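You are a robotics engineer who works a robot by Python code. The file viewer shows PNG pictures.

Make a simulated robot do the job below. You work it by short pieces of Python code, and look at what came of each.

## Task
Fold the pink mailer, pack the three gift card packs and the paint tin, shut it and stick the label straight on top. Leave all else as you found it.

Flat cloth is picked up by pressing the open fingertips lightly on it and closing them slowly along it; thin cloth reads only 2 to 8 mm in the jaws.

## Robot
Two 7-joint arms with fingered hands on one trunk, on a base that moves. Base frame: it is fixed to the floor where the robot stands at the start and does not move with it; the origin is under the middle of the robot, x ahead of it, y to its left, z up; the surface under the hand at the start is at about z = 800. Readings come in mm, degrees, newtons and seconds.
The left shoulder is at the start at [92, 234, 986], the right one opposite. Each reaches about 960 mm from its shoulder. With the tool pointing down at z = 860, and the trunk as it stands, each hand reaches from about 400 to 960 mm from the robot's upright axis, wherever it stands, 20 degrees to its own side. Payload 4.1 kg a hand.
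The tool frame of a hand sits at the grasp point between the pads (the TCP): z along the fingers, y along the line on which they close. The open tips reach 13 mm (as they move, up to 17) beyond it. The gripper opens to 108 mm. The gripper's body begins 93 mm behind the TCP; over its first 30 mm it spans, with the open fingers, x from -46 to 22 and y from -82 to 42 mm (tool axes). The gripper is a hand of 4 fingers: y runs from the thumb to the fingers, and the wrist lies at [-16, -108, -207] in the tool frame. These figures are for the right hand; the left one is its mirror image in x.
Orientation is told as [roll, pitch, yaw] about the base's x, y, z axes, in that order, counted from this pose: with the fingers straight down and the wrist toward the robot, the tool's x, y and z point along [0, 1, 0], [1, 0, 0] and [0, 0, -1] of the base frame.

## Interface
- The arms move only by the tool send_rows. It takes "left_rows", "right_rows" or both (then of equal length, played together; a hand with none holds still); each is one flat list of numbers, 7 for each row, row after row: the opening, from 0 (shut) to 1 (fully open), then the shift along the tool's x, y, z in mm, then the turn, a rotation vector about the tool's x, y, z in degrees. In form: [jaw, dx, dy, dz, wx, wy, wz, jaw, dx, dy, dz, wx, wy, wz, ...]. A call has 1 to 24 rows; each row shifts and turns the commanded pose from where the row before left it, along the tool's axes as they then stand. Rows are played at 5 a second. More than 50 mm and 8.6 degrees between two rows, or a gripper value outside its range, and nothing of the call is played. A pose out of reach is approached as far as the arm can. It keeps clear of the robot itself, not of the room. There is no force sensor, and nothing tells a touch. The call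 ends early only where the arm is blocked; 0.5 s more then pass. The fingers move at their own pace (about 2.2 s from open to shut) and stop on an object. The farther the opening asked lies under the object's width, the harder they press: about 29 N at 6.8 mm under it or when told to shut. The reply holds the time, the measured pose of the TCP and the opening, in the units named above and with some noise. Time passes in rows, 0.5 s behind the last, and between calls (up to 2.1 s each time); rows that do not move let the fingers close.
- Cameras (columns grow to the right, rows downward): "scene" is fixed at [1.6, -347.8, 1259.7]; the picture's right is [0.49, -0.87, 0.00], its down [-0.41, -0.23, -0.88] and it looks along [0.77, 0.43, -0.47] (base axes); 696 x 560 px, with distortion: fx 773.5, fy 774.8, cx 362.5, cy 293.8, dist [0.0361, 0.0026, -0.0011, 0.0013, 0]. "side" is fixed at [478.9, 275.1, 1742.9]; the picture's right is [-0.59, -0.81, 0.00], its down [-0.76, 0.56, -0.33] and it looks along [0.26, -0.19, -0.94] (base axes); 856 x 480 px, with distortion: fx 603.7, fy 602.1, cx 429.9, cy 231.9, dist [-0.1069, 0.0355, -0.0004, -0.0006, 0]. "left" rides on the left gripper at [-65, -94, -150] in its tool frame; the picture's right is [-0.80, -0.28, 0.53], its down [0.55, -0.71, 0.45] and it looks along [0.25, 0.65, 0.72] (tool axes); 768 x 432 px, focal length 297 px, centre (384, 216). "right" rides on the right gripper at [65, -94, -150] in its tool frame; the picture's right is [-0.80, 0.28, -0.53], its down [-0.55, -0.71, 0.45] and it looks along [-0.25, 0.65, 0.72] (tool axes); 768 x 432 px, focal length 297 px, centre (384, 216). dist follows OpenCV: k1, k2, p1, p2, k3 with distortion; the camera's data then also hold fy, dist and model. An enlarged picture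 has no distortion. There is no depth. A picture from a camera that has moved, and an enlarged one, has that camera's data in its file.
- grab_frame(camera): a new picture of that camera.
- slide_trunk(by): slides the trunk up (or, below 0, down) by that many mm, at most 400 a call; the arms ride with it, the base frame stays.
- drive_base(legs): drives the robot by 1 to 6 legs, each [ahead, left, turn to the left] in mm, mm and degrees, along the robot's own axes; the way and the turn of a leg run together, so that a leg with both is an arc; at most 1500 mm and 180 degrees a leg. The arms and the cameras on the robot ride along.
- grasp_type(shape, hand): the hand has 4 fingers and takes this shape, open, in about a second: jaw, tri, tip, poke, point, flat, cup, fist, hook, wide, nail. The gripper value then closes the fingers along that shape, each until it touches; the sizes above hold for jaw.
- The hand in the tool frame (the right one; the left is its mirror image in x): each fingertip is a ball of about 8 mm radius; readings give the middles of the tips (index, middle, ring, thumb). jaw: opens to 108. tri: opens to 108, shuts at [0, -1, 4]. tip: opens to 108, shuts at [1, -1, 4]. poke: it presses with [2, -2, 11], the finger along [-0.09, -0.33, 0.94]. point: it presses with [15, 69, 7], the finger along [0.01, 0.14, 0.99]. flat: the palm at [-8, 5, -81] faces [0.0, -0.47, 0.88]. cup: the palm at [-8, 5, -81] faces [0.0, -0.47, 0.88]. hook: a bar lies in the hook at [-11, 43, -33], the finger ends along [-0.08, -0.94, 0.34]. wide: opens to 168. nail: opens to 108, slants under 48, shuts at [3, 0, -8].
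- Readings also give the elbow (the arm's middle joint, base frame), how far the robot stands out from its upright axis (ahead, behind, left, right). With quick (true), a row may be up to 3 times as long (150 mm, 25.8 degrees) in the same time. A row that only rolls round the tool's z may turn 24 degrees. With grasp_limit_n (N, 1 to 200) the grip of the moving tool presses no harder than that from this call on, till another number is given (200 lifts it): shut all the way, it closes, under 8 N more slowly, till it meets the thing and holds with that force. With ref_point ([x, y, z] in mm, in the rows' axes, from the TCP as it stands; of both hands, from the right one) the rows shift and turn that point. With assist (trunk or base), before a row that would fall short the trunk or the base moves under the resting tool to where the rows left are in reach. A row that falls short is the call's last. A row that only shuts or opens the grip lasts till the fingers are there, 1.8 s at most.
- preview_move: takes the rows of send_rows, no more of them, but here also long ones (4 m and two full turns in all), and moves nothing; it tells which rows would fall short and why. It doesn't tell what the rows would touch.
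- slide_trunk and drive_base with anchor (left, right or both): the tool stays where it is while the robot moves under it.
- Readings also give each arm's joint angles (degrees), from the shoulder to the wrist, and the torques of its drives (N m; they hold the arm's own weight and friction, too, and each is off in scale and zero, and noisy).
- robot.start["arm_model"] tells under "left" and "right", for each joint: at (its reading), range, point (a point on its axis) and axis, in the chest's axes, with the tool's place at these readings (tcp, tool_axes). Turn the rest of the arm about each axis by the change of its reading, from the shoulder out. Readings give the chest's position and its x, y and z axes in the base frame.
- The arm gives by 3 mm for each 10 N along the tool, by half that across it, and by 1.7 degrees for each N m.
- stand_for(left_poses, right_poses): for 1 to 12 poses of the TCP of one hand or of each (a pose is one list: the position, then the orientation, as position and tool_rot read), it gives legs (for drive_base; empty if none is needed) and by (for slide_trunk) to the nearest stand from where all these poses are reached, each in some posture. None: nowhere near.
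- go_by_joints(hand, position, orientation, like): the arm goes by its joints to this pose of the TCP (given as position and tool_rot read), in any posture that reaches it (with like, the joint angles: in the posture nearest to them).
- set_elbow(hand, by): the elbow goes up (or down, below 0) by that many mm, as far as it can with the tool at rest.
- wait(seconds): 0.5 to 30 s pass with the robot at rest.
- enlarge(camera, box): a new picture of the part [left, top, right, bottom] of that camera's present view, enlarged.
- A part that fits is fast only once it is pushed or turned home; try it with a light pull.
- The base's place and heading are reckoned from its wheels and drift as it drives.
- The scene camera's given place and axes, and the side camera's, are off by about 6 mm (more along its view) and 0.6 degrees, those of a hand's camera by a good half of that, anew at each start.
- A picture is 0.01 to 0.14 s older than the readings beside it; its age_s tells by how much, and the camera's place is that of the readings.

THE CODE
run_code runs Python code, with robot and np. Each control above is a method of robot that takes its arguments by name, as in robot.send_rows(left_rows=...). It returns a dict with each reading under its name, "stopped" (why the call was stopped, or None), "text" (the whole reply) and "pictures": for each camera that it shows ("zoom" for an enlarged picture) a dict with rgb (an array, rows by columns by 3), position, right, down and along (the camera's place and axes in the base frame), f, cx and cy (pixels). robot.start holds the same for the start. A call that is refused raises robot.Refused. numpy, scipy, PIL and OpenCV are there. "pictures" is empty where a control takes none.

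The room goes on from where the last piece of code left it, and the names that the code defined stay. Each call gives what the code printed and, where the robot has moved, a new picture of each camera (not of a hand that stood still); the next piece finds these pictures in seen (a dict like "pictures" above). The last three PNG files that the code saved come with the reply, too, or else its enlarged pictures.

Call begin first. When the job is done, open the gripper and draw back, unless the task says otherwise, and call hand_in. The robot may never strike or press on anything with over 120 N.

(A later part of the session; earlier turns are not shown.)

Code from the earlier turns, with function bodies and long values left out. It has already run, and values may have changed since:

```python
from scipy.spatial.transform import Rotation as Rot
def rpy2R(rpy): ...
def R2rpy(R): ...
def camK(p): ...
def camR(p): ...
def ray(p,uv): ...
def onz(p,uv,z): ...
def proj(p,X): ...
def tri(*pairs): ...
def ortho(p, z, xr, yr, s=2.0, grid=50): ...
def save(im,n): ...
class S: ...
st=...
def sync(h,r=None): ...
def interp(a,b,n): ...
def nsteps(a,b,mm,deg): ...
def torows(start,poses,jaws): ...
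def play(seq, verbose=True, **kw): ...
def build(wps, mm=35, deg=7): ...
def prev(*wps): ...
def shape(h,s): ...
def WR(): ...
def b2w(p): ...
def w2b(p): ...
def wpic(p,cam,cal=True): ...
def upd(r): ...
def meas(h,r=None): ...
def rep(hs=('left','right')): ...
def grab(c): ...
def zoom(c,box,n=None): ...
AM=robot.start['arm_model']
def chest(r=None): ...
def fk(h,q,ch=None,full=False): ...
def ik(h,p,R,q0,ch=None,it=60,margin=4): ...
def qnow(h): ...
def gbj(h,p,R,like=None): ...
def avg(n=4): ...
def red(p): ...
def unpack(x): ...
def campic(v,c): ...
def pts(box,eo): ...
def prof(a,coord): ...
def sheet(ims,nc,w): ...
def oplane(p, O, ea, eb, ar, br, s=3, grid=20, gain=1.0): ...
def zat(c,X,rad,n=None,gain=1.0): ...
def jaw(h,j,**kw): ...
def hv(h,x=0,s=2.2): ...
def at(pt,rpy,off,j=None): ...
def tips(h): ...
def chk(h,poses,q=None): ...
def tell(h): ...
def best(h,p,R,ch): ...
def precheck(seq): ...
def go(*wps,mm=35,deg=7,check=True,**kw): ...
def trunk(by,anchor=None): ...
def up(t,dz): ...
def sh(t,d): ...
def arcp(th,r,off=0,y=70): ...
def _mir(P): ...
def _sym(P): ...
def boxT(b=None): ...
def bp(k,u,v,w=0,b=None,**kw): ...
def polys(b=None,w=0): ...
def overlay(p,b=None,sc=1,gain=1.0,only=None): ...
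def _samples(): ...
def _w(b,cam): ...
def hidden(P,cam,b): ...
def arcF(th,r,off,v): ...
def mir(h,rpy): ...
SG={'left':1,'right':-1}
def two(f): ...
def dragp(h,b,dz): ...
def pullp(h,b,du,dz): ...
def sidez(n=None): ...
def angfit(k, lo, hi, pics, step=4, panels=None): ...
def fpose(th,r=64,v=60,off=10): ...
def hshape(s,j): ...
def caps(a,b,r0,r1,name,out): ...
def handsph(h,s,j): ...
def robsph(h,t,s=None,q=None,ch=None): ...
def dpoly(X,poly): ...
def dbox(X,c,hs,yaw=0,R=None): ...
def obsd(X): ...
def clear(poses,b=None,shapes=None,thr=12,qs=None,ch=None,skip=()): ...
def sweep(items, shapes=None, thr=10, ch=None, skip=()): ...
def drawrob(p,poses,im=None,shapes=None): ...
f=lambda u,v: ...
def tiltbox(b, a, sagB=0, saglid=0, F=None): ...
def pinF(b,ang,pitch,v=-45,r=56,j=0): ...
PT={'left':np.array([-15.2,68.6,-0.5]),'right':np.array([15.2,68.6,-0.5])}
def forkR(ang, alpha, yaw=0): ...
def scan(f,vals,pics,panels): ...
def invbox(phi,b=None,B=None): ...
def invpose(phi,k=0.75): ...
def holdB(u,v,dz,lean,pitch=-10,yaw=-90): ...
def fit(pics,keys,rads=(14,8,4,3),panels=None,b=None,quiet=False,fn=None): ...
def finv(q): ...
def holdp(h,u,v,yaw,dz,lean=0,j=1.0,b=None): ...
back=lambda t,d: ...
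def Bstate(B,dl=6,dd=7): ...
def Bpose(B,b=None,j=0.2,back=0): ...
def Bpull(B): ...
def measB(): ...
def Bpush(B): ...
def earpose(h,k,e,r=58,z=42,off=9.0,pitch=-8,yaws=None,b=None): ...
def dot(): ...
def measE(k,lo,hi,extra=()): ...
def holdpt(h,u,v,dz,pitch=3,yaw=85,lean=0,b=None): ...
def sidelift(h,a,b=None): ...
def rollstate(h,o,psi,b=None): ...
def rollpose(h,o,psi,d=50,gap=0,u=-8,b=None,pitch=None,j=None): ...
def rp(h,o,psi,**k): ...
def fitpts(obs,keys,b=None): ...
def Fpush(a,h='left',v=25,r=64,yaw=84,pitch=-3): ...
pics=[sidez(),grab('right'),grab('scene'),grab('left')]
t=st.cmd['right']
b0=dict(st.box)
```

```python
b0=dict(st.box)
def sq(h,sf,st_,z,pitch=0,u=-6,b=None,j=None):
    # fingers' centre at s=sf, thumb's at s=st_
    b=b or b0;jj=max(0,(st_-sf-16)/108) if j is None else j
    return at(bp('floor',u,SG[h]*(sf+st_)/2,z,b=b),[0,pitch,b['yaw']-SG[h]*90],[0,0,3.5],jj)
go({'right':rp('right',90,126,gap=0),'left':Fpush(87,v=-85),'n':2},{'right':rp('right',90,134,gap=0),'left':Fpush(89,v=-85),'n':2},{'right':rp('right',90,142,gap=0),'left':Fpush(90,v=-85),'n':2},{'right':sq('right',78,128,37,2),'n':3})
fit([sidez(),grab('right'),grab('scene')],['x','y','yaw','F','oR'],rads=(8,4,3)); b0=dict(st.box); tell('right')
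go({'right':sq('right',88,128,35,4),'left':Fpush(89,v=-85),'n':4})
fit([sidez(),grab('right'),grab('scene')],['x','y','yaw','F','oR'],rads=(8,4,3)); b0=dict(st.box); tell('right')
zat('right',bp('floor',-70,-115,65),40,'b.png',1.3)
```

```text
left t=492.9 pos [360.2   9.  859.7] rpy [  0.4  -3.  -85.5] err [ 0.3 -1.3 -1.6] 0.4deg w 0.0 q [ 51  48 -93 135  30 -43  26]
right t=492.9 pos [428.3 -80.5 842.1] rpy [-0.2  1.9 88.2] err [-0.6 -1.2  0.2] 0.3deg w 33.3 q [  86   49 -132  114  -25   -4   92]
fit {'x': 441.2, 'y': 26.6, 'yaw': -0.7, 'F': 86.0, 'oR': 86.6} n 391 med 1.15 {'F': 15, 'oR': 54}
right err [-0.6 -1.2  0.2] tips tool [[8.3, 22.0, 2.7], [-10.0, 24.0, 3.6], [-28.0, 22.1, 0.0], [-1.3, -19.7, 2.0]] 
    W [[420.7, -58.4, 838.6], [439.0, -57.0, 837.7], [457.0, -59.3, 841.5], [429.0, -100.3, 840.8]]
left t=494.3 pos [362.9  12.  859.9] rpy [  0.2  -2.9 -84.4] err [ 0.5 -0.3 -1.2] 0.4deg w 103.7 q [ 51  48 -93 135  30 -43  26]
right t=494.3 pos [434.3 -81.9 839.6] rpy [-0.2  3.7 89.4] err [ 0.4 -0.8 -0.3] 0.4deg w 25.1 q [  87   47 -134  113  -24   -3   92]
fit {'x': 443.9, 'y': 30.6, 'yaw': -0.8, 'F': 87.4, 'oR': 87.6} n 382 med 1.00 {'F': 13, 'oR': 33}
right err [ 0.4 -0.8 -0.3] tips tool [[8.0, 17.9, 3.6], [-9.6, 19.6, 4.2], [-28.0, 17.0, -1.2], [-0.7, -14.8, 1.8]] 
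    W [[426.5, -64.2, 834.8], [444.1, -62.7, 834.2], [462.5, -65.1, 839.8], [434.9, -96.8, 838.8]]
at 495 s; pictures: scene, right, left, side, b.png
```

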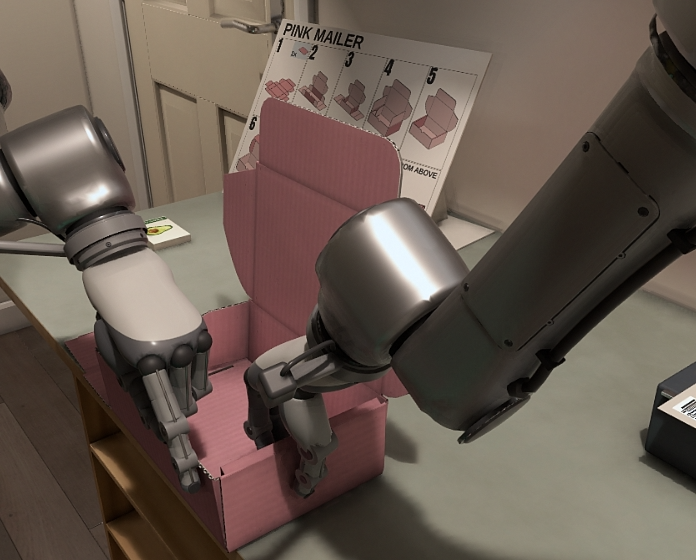

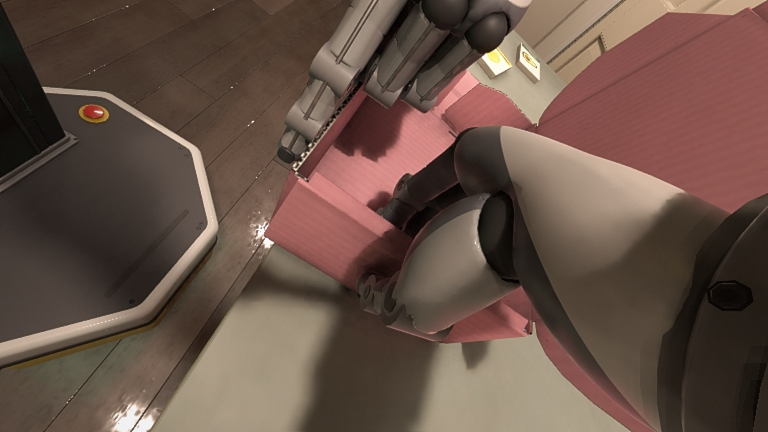

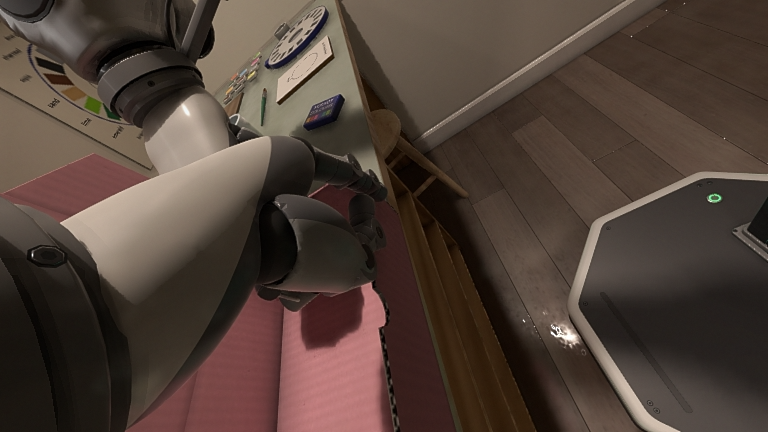

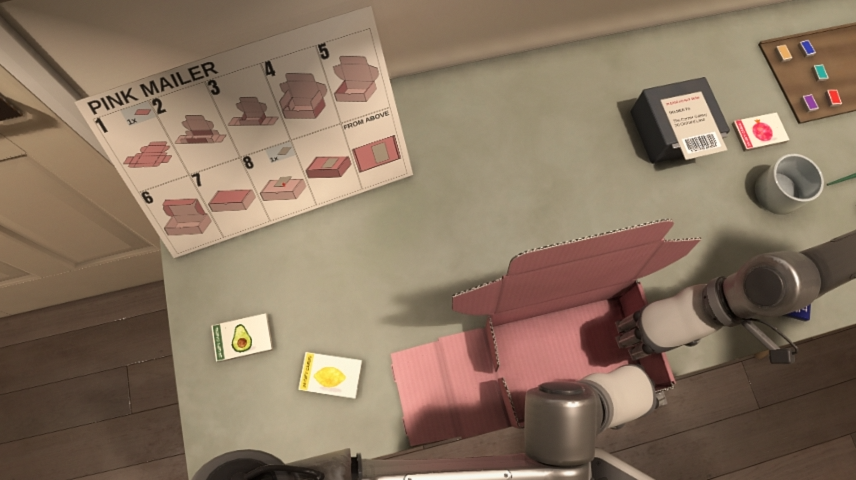

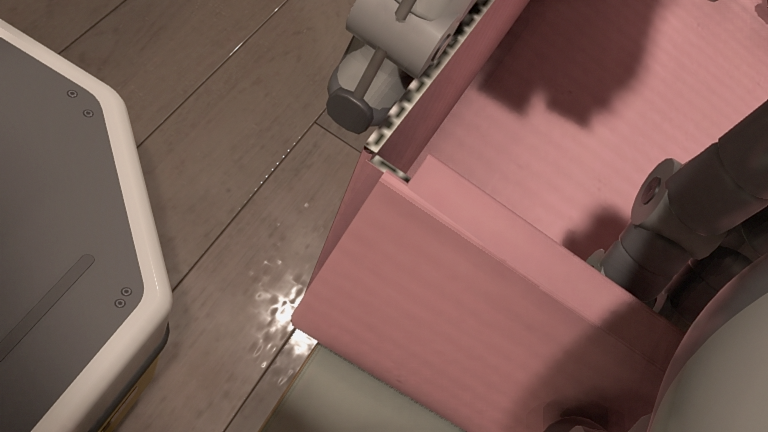

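```python
go({'right':sq('right',96,128,35,4,j=0.14),'n':3}); tell('right')
go({'right':sq('right',101.4,128,35,4,j=0.0),'n':4}); upd(robot.wait(seconds=1.5)); tell('right'); print(st.last['right_gripper_width'])
fit([sidez(),grab('right'),grab('scene')],['x','y','yaw','F','oR','B'],rads=(8,4,3))
zat('right',bp('floor',-70,-115,65),40,'b.png',1.3); zat('side',bp('floor',0,-100,20),80,'a.png',1.6)
```

```text
right t=496.6 pos [437.3 -82.6 840.2] rpy [-0.2  3.7 89.4] err [ 1.1 -1.5  0.3] 0.4deg w 13.2 q [  87   47 -134  113  -24   -2   92]
right err [ 1.1 -1.5  0.3] tips tool [[9.1, 14.1, 3.4], [-10.0, 13.6, 4.2], [-26.8, 16.9, 0.3], [0.5, -11.6, 3.3]] 
    W [[428.4, -68.6, 835.9], [447.5, -69.4, 835.2], [464.3, -66.0, 838.9], [436.7, -94.4, 837.7]]
right t=498.3 pos [437.2 -85.3 840.3] rpy [-0.1  3.6 89.2] err [ 1.  -1.6  0.4] 0.4deg w 9.5 q [  87   48 -134  113  -24   -2   92]
right err [ 0.8 -1.4  0.4] tips tool [[9.2, 13.1, 3.2], [-9.9, 11.7, 2.3], [-27.9, 9.8, 0.8], [1.3, -7.4, 0.7]] 
    W [[428.0, -72.2, 836.3], [447.0, -73.8, 837.3], [465.0, -75.8, 838.9], [435.6, -92.6, 840.1]]
10.7
fit {'x': 453.3, 'y': 30.8, 'yaw': -3.6, 'F': 75.2, 'oR': 88.1, 'B': 85.9} n 477 med 0.83 {'F': 33, 'oR': 46, 'B': 5}
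at 500 s; pictures: scene, right, side, b.png, a.png
```

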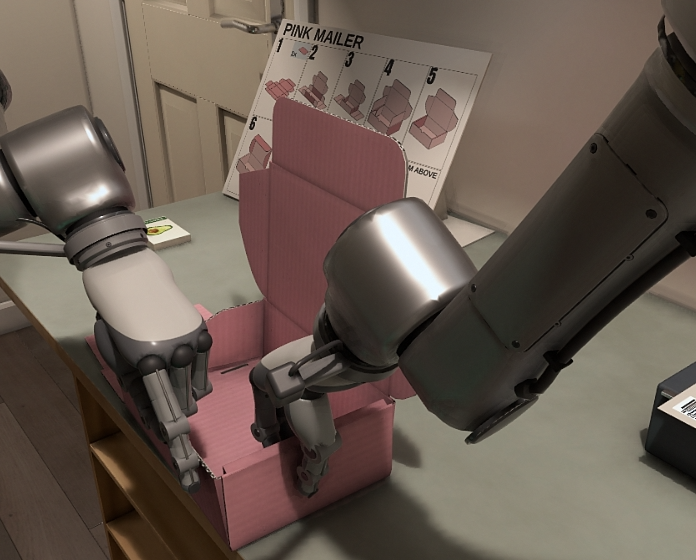

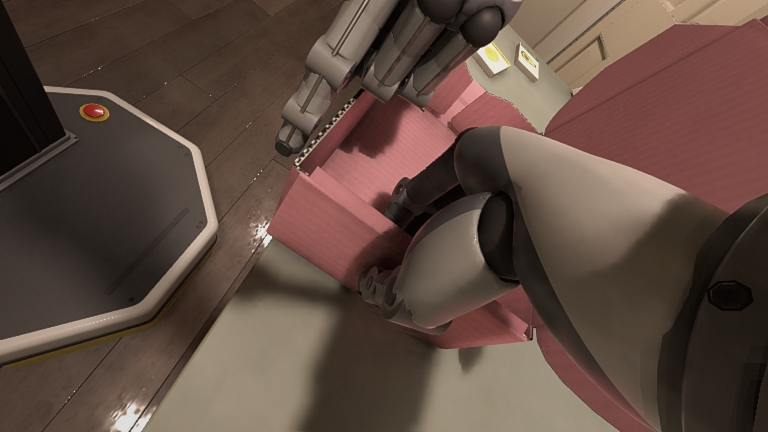

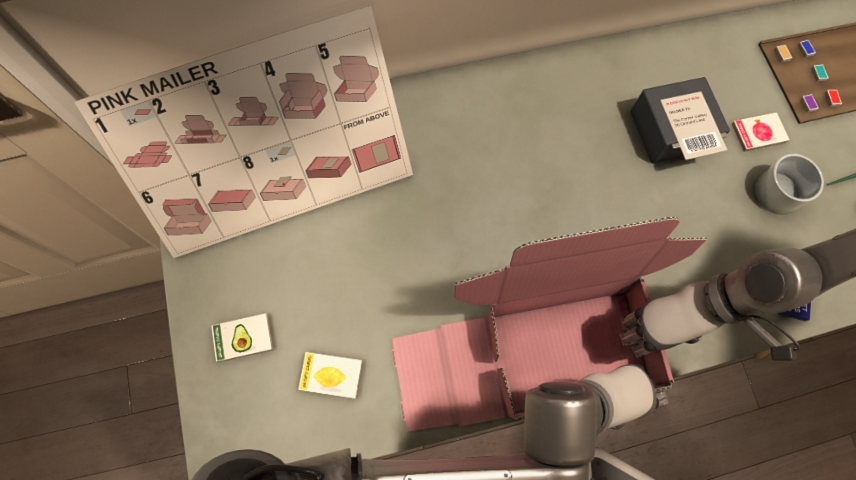

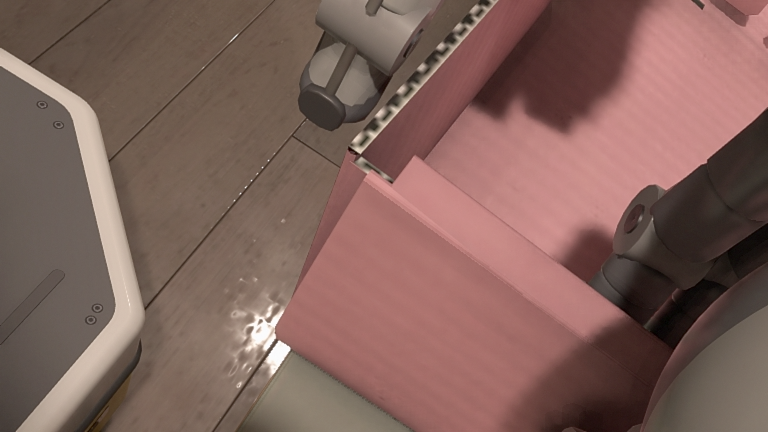

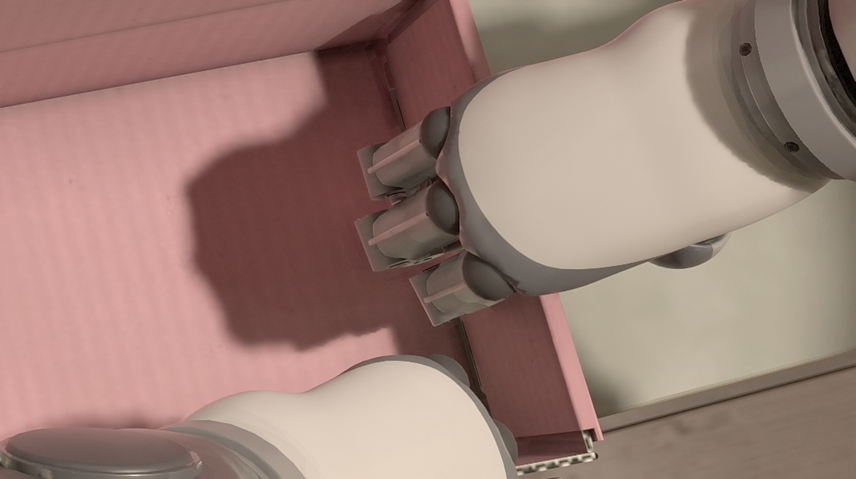

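```python
st.box.update(F=87,rR=90,iR=90,oR=89,x=449,yaw=-3.6)
fit([sidez(),grab('right'),grab('scene')],['x','y','yaw','F','B'],rads=(8,4,3)); b0=dict(st.box)
t=st.cmd['left']
look=at(bp('floor',-25,60,105),[0,-8,-95],PT['left'])
go({'left':sh(t,[-10,0,5])},{'left':sh(t,[-8,70,32])},{'left':look},mm=20,verbose=False)
zat('left',bp('floor',-40,-110,5),30,'a.png',1.7); zat('side',bp('floor',-40,-110,5),35,'b.png',1.7); zat('side',bp('floor',45,-110,5),35,'c.png',1.7)
```

```text
fit {'x': 453.5, 'y': 30.6, 'yaw': -3.6, 'F': 86.1, 'B': 86.0} n 489 med 0.82 {'F': 31, 'B': 5}
at 503 s; pictures: scene, left, side, a.png, b.png, c.png
```

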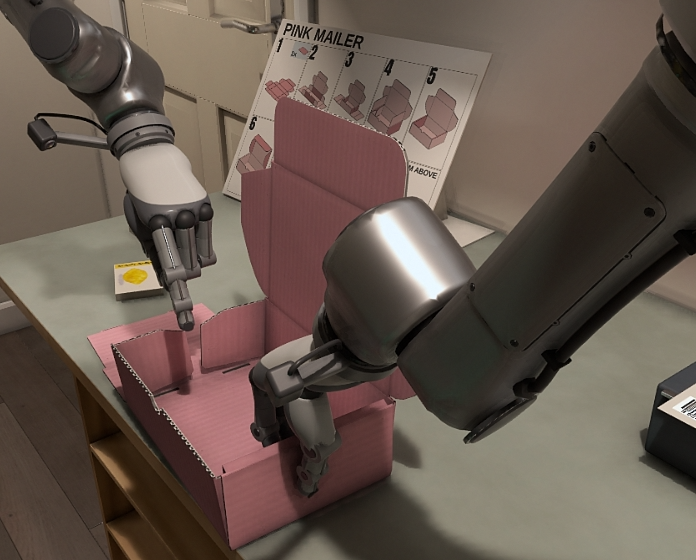

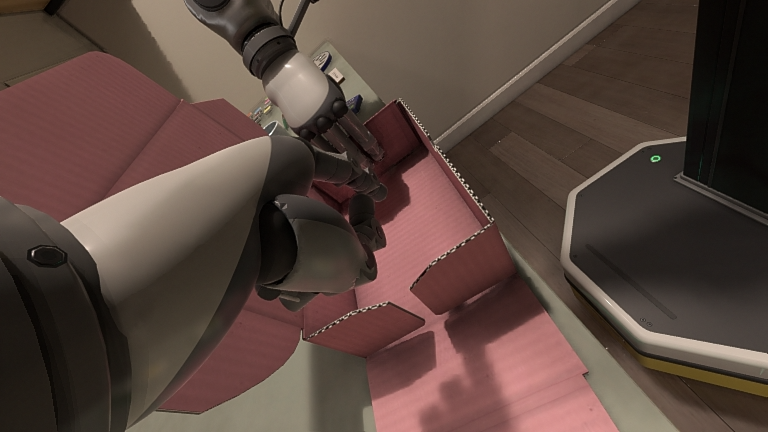

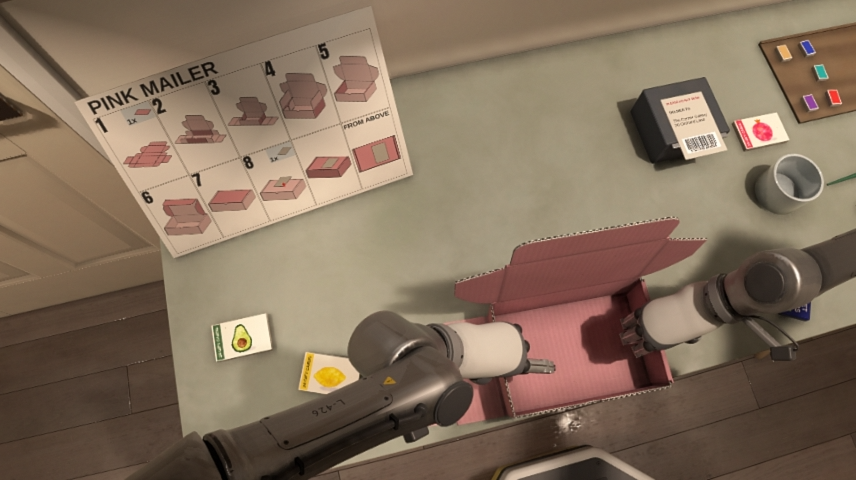

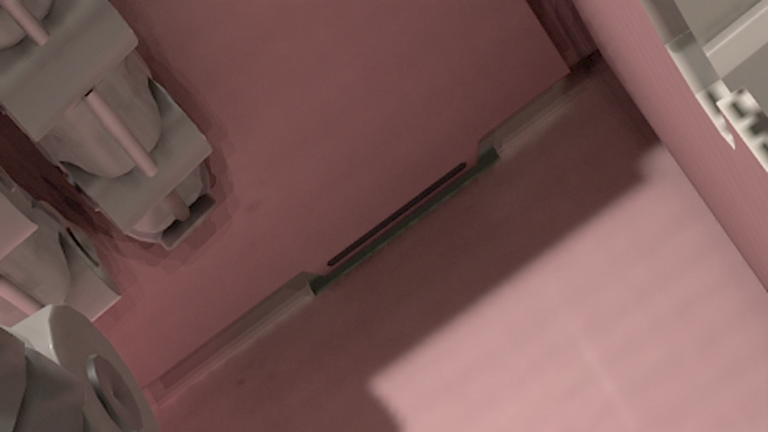

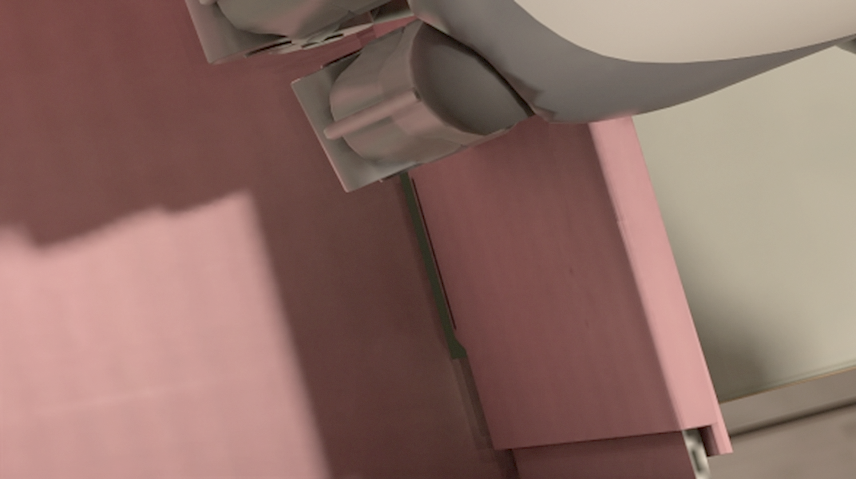

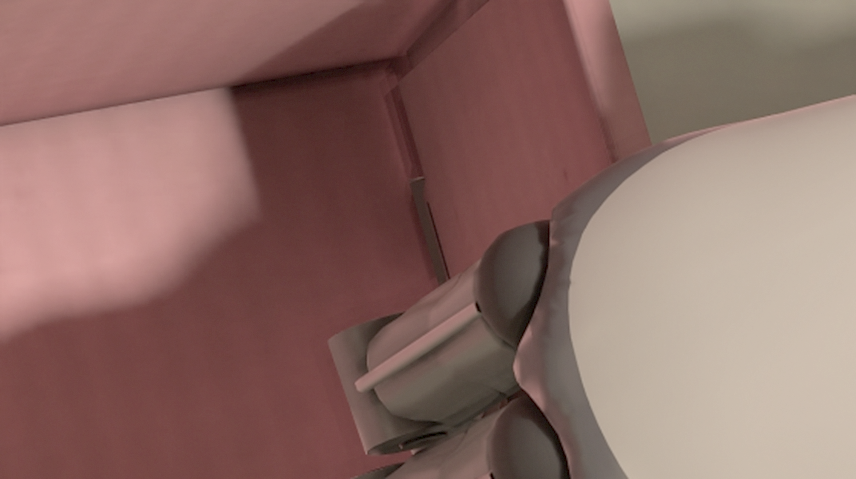

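```python
t=st.cmd['right']; Tc=t[0]+t[1]@[0,-5,3]
def rollpin(t,a,dz=0):
    R=t[1]@Rot.from_euler('x',a,degrees=True).as_matrix(); return at(Tc+[0,0,dz],R,[0,-5,3])
print(R2rpy(rollpin(t,10)[1]))
go(*[{'right':rollpin(t,a,-a/10)} for a in (3,6,9,12)]); tell('right')
fit([sidez(),grab('right'),grab('scene'),grab('left')],['x','y','yaw','F','B','roll'],rads=(8,4,3))
zat('left',bp('floor',-40,-110,5),30,'a.png',1.7); zat('right',bp('floor',-70,-115,65),30,'b.png',1.3)
```

```text
[ 0.  14.  89.2]
right t=504.2 pos [437.2 -84.8 838.9] rpy [ 0.  15.7 88.9] err [ 1.  -1.5  1.3] 0.4deg w 11.1 q [  99   34 -146  113  -16   -6   98]
right err [ 1.  -1.5  1.3] tips tool [[6.3, 11.2, 2.1], [-9.4, 10.9, 2.9], [-27.1, 8.2, -1.2], [0.8, -9.3, 1.7]] 
    W [[431.1, -74.4, 833.8], [446.8, -75.2, 833.2], [464.5, -77.1, 837.8], [436.3, -94.2, 839.8]]
fit {'x': 454.1, 'y': 29.3, 'yaw': -3.9, 'F': 85.5, 'B': 85.9, 'roll': 0.1} n 723 med 0.88 {'F': 93, 'B': 2}
at 504 s; pictures: scene, right, side, a.png, b.png
```

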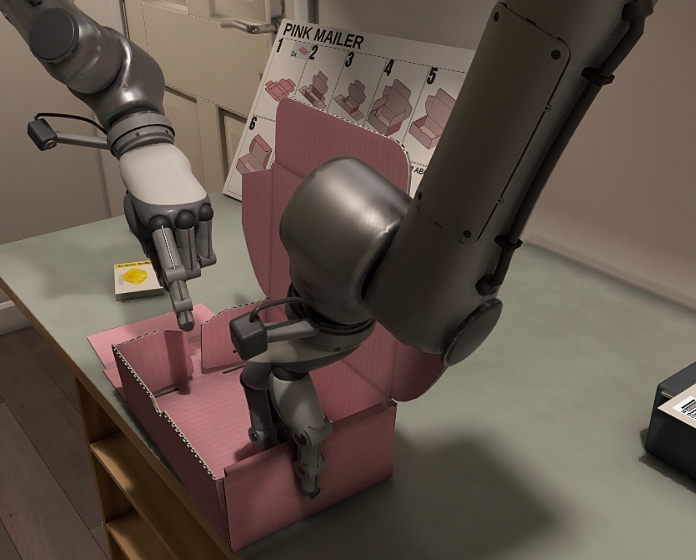

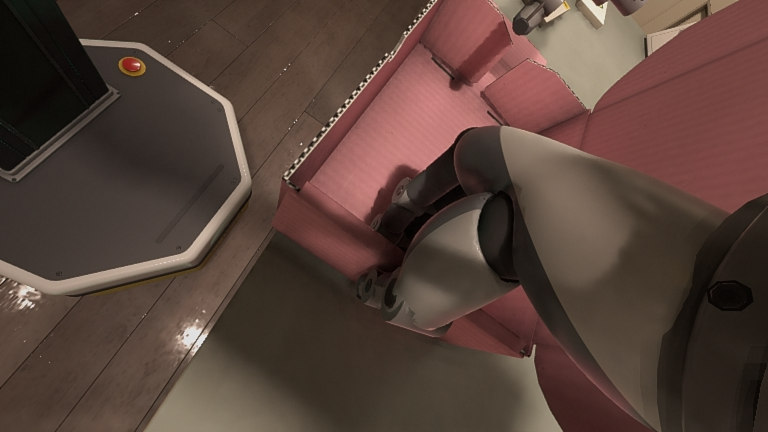

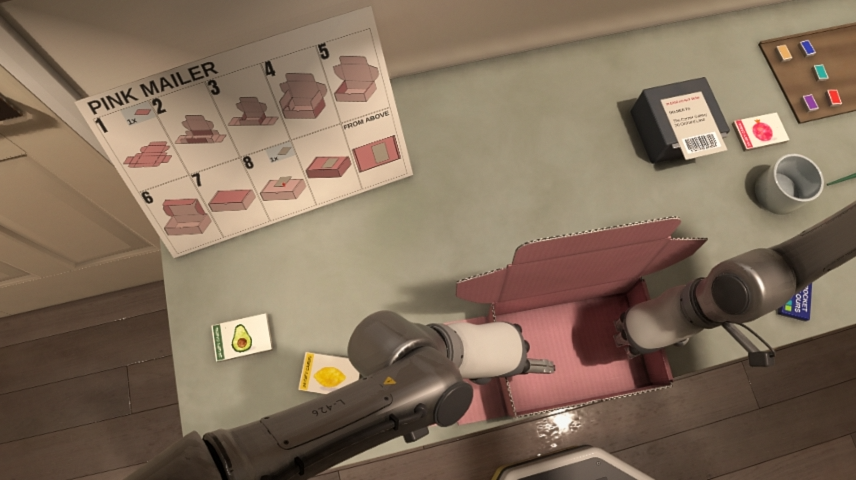

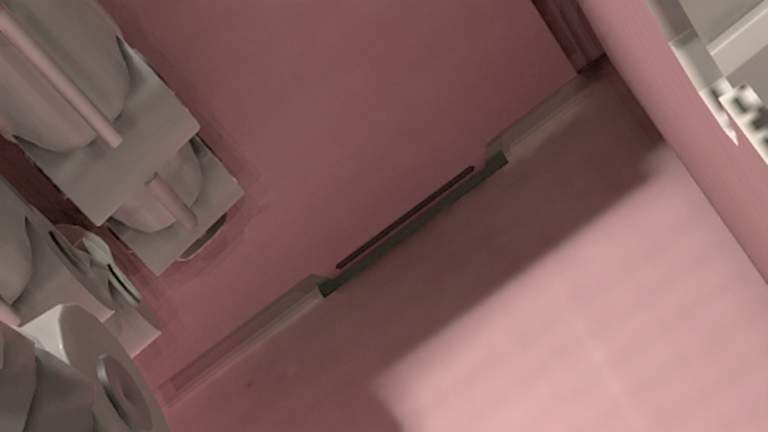

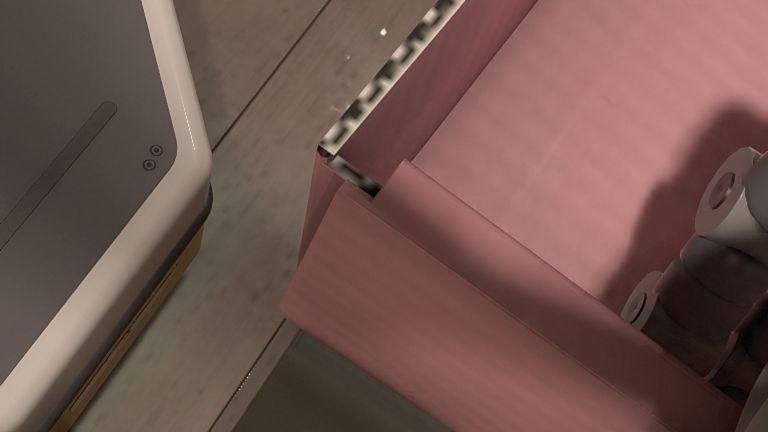

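```python
rep()
ps={c:grab(c) for c in ('scene','side','left','right')}
save(sheet([ps[c]['rgb'] for c in ('scene','side','left','right')],2,800),'a.png')
z=zat('left',bp('floor',-10,-110,25),70,'b.png',1.3)
z=sidez('c.png')
```

```text
left t=504.2 pos [452.5 159.5 895.7] rpy [  0.1  -7.8 -94.8] err [-0.9  1.2 -0.7] 0.3deg w 0.0 q [  76   68 -103  126  109  -20  -49]
right t=504.2 pos [437.2 -84.8 838.9] rpy [ 0.  15.7 88.9] err [ 1.  -1.5  1.3] 0.4deg w 11.1 q [  99   34 -146  113  -16   -6   98]
at 504 s; pictures: a.png, b.png, c.png
```

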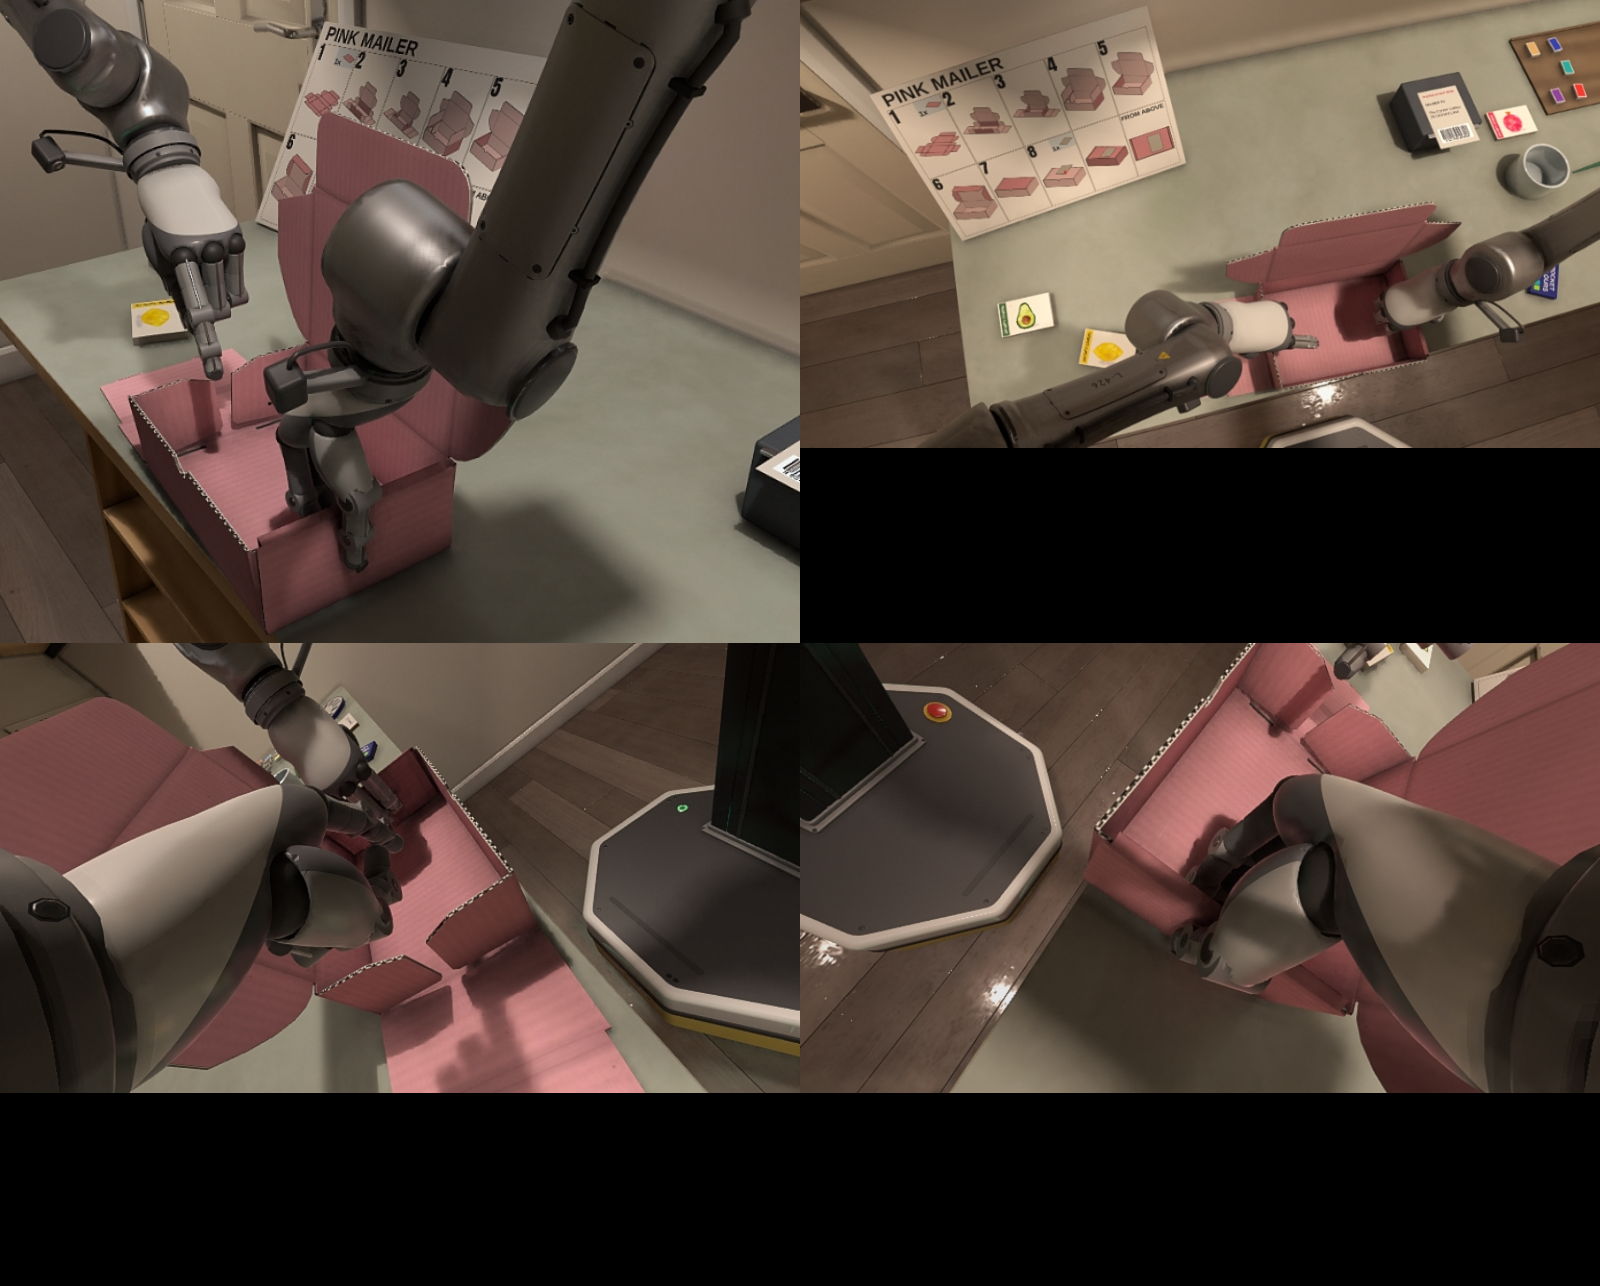

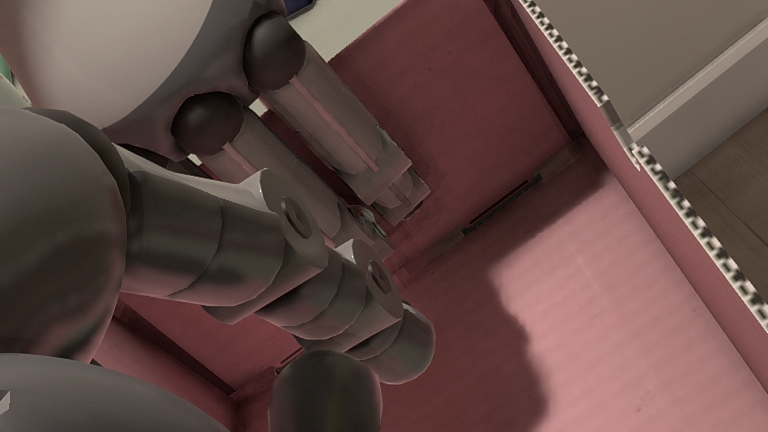

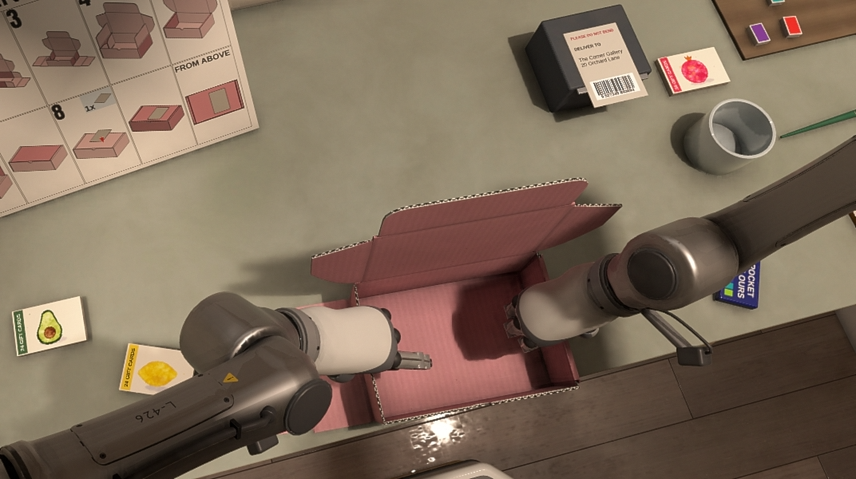

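```python
z1=zat('left',bp('floor',-40,-110,5),30,'a.png',1.8)
z2=zat('scene',bp('floor',-70,-114,65),35,'b.png',1.3)
z3=zat('right',bp('floor',-70,-114,65),35,'c.png',1.3)
```

```text
at 504 s; pictures: a.png, b.png, c.png
```

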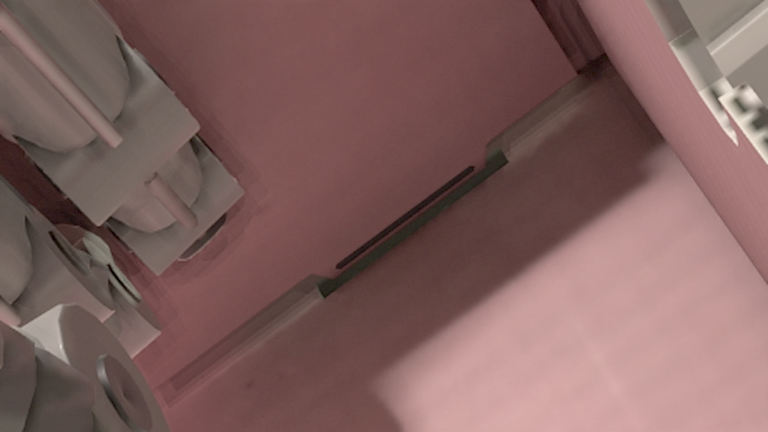

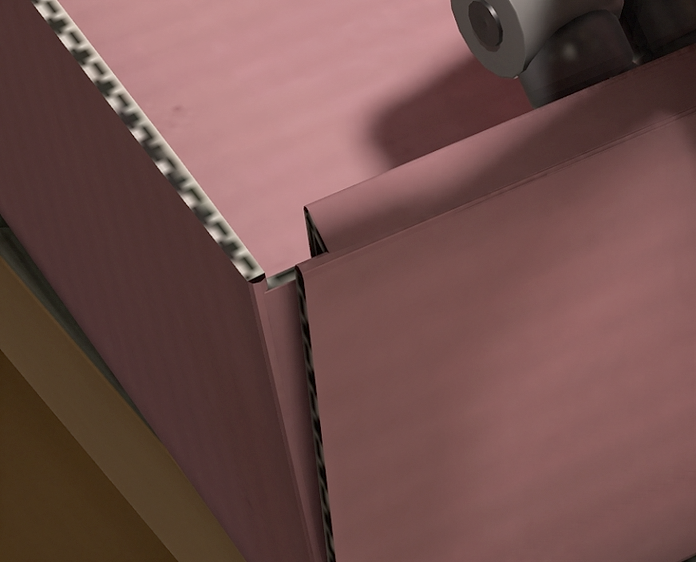

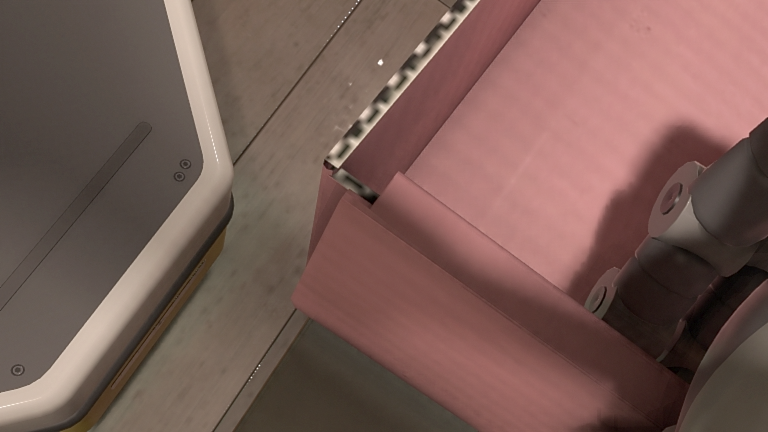

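```python
b0=dict(st.box)
def ridgept(h,side,u,z,yaw,pitch=0,s=113.5,roll=0,b=None):
    b=b or b0
    P=bp('floor',u,SG[side]*s,0,b=b); P[2]=z
    return at(P,[roll,pitch,b['yaw']+yaw],PT[h])
R_=st.cmd['right']+(0.0,)
for yaw in (-95,-80,-65,-55):
    for pitch in (-5,-15,-25):
        t=ridgept('left','right',-57,884,yaw,pitch)
        print(yaw,pitch,end=': ')
        sweep([('p',{'left':t,'right':R_},b0)],thr=10,skip=('oR','rR','iR','eFR','eBR','floor'))
```

```text
-95 -5: LR:middle1/palm -19@p
-95 -15: LR:ring1/palm -20@p
-95 -25: LR:ring1/palm -20@p
-80 -5: LR:ring1/palm -19@p
-80 -15: LR:ring1/palm -16@p
-80 -25: LR:ring1/index1 -13@p
-65 -5: LR:ring1/palm -12@p
-65 -15: LR:ring1/index1 -7@p
-65 -25: LR:ring1/index1 -1@p; l:thumbtip/F 6@p; l:thumb2/F 6@p; l:middle2/F 10@p; l:middletip/F 10@p; l:thumb1/F 10@p
-55 -5: LR:ring1/palm -2@p
-55 -15: LR:ring1/index1 4@p
-55 -25: l:middletip/F 0@p; l:middle2/F 0@p; l:thumbtip/F 7@p; l:thumb2/F 7@p; LR:ring1/index1 9@p
at 504 s; pictures: none, as the robot has not moved
```

```python
def ridgept(h,side,u,z,yaw,pitch=0,lean=0,s=113.5,b=None):
    b=b or b0
    P=bp('floor',u,SG[side]*s,0,b=b); P[2]=z
    R=Rot.from_euler('y',lean,degrees=True).as_matrix()@rpy2R([0,pitch,b['yaw']+yaw])
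    return at(P,R,PT[h])
res=[]
for yaw in (-95,-80,-65,-50,-35,-20):
    for pitch in (0,-10,-20):
        for lean in (0,-10,-20,-30):
            t=ridgept('left','right',-56,883,yaw,pitch,lean)
            c=clear({'left':t,'right':R_},b0,thr=25,skip=('floor','table'))
            c={k:v for k,v in c.items() if not k.startswith('r:') and not ('indextip' in k or 'index2' in k) or k.startswith('LR')}
            m=min(c.values()) if c else 25
            res.append((m,yaw,pitch,lean,min(c,key=c.get) if c else ''))
res.sort(reverse=True)
for r in res[:14]: print(r)
```

```text
(np.float64(26.026153922906886), -20, 0, 0, 'LR:indextip/thumb1')
(np.float64(24.149836453567524), -20, 0, -10, 'l:thumbtip/F')
(np.float64(22.285021815155943), -20, -10, 0, 'l:ring1/F')
(np.float64(20.198240239148284), -35, -10, 0, 'LR:ring1/palm')
(np.float64(20.12787093055757), -35, 0, -10, 'LR:ring1/palm')
(np.float64(19.683156116189625), -35, 0, -20, 'l:thumbtip/F')
(np.float64(19.4856284669435), -20, 0, -20, 'l:thumbtip/F')
(np.float64(18.213785027925265), -20, -10, -10, 'l:ring2/F')
(np.float64(16.921487497503925), -35, -10, -10, 'l:middle2/F')
(np.float64(16.415599883234414), -50, 0, -30, 'LR:ring1/palm')
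(np.float64(15.098407672892446), -35, 0, -30, 'l:thumbtip/F')
(np.float64(14.887611570445937), -20, 0, -30, 'l:thumbtip/F')
(np.float64(14.400274765399878), -20, -20, 0, 'l:ring2/F')
(np.float64(14.367494923602841), -35, 0, 0, 'LR:ring1/palm')
at 504 s; pictures: none, as the robot has not moved
```

```python
for yaw,pitch,lean in [(-35,0,0),(-35,0,-10),(-35,-10,0),(-42,-8,-5),(-20,0,0),(-45,-10,-10)]:
    t=ridgept('left','right',-56,883,yaw,pitch,lean)
    print(yaw,pitch,lean); chk('left',[t])
    sweep([('p',{'left':t,'right':R_},b0)],thr=15,skip=('oR','rR','iR','eFR','eBR','floor'))
    print(precheck(build([{'left':up(t,25)},{'left':t}])))
print(AM['left']['range'])
```

```text
-35 0 0
left [346.7 -25.2 882.5] [  0.    0.  -38.9] q [  61   32 -108  139    5  -82   93] e 0.0 0.0 elbow [ 409.7  363.4 1118.5] wrist [ 272.6   55.3 1089.5]
LR:ring1/palm 14@p
True
-35 0 -10
left [347.4 -25.2 874.9] [  6.3  -7.8 -39.3] q [  42   29 -100  136  -11  -90   75] e 0.0 0.0 elbow [ 332.1  375.6 1020.5] wrist [ 238.5   55.3 1065.9]
LR:ring1/palm 20@p
True
-35 -10 0
left [347.5 -25.9 870.6] [  0.  -10.  -38.9] q [ 29  32 -89 135 -13 -79  65] e 0.0 0.0 elbow [262.8 403.9 980.9] wrist [ 246.8   76.2 1055.7]
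LR:ring1/palm 20@p
True
-42 -8 -5
left [355.2 -20.8 869.8] [  3.7 -11.5 -46.5] q [ 28  34 -87 135 -13 -74  56] e 0.0 0.0 elbow [252.3 417.4 982.1] wrist [ 256.    88.1 1051.8]
LR:ring1/palm 15@p
True
-20 0 0
left [333.9 -38.4 882.5] [  0.    0.  -23.9] q [  85   17 -126  139   14  -88  135] e 0.0 0.0 elbow [ 467.7  229.1 1232.4] wrist [ 241.5   20.2 1089.5]
LR:indextip/thumb1 26@p
True
-45 -10 -10
left [360.3 -19.3 865.1] [  7.8 -16.5 -50.7] q [ 13  31 -75 133 -17 -65  37] e 0.0 0.0 elbow [161.7 409.9 939.9] wrist [ 247.9   98.7 1033.2]
LR:ring1/palm 15@p
True
[[-66.0, 170.0], [-23.0, 147.0], [-147.0, 147.0], [2.0, 144.0], [-164.0, 164.0], [-115.0, 115.0], [-172.0, 172.0]]
at 504 s; pictures: scene, side
```

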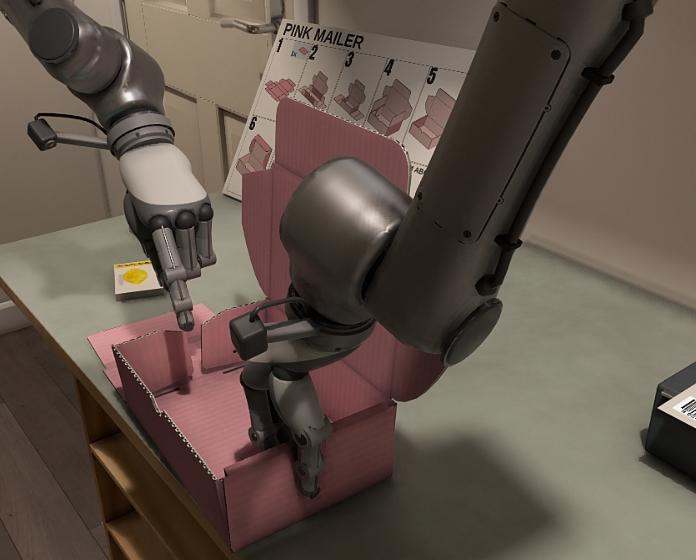

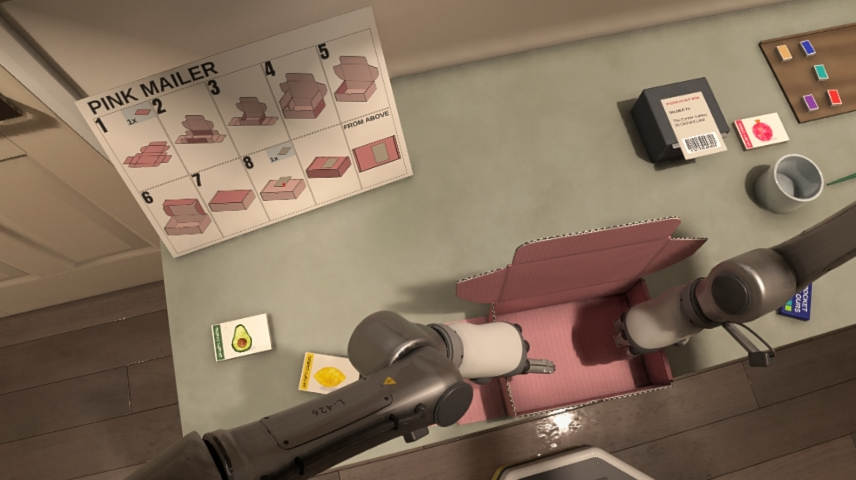

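```python
tR=lambda z,u=-56,s=112.5: ridgept('left','right',u,z,-38,-6,-3,s=s)
mid=at(bp('floor',-45,-30,0)*[1,1,0]+[0,0,910],rpy2R([0,-6,-55]),PT['left'])
seq=build([{'left':mid},{'left':tR(905)},{'left':tR(896)}])
sweep([(i,{'left':p,'right':R_},b0) for i,p in enumerate(seq['left'])],thr=15,skip=('oR','rR','iR','eFR','eBR','floor'))
go({'left':mid},{'left':tR(905)},{'left':tR(896),'mm':10})
tell('left')
z2=zat('scene',bp('floor',-60,-114,65),50,'b.png',1.3)
z3=zat('right',bp('floor',-60,-114,70),40,'c.png',1.3)
z1=zat('left',bp('floor',-40,-110,5),50,'a.png',1.8)
```

```text
LR:indextip/palm 5@6; LR:index2/palm 12@7; LR:ring1/palm 17@9; LR:indextip/index1 17@5
left t=506.9 pos [347.9 -23.3 886.3] rpy [  2.2  -8.2 -42.1] err [-2.6 -1.   0.1] 0.2deg w 0.0 q [ 28  30 -85 138  -9 -83  57]
left err [-2.6 -1.   0.1] tips tool [[-14.9, 67.9, -0.3], [10.7, -8.5, -61.3], [27.7, -11.9, -67.7], [-10.3, 35.2, -29.1]] 
    W [[387.8, -79.4, 895.7], [340.7, -5.6, 946.1], [348.7, 9.8, 952.6], [363.1, -52.4, 919.7]]
at 507 s; pictures: scene, left, side, b.png, c.png, a.png
```

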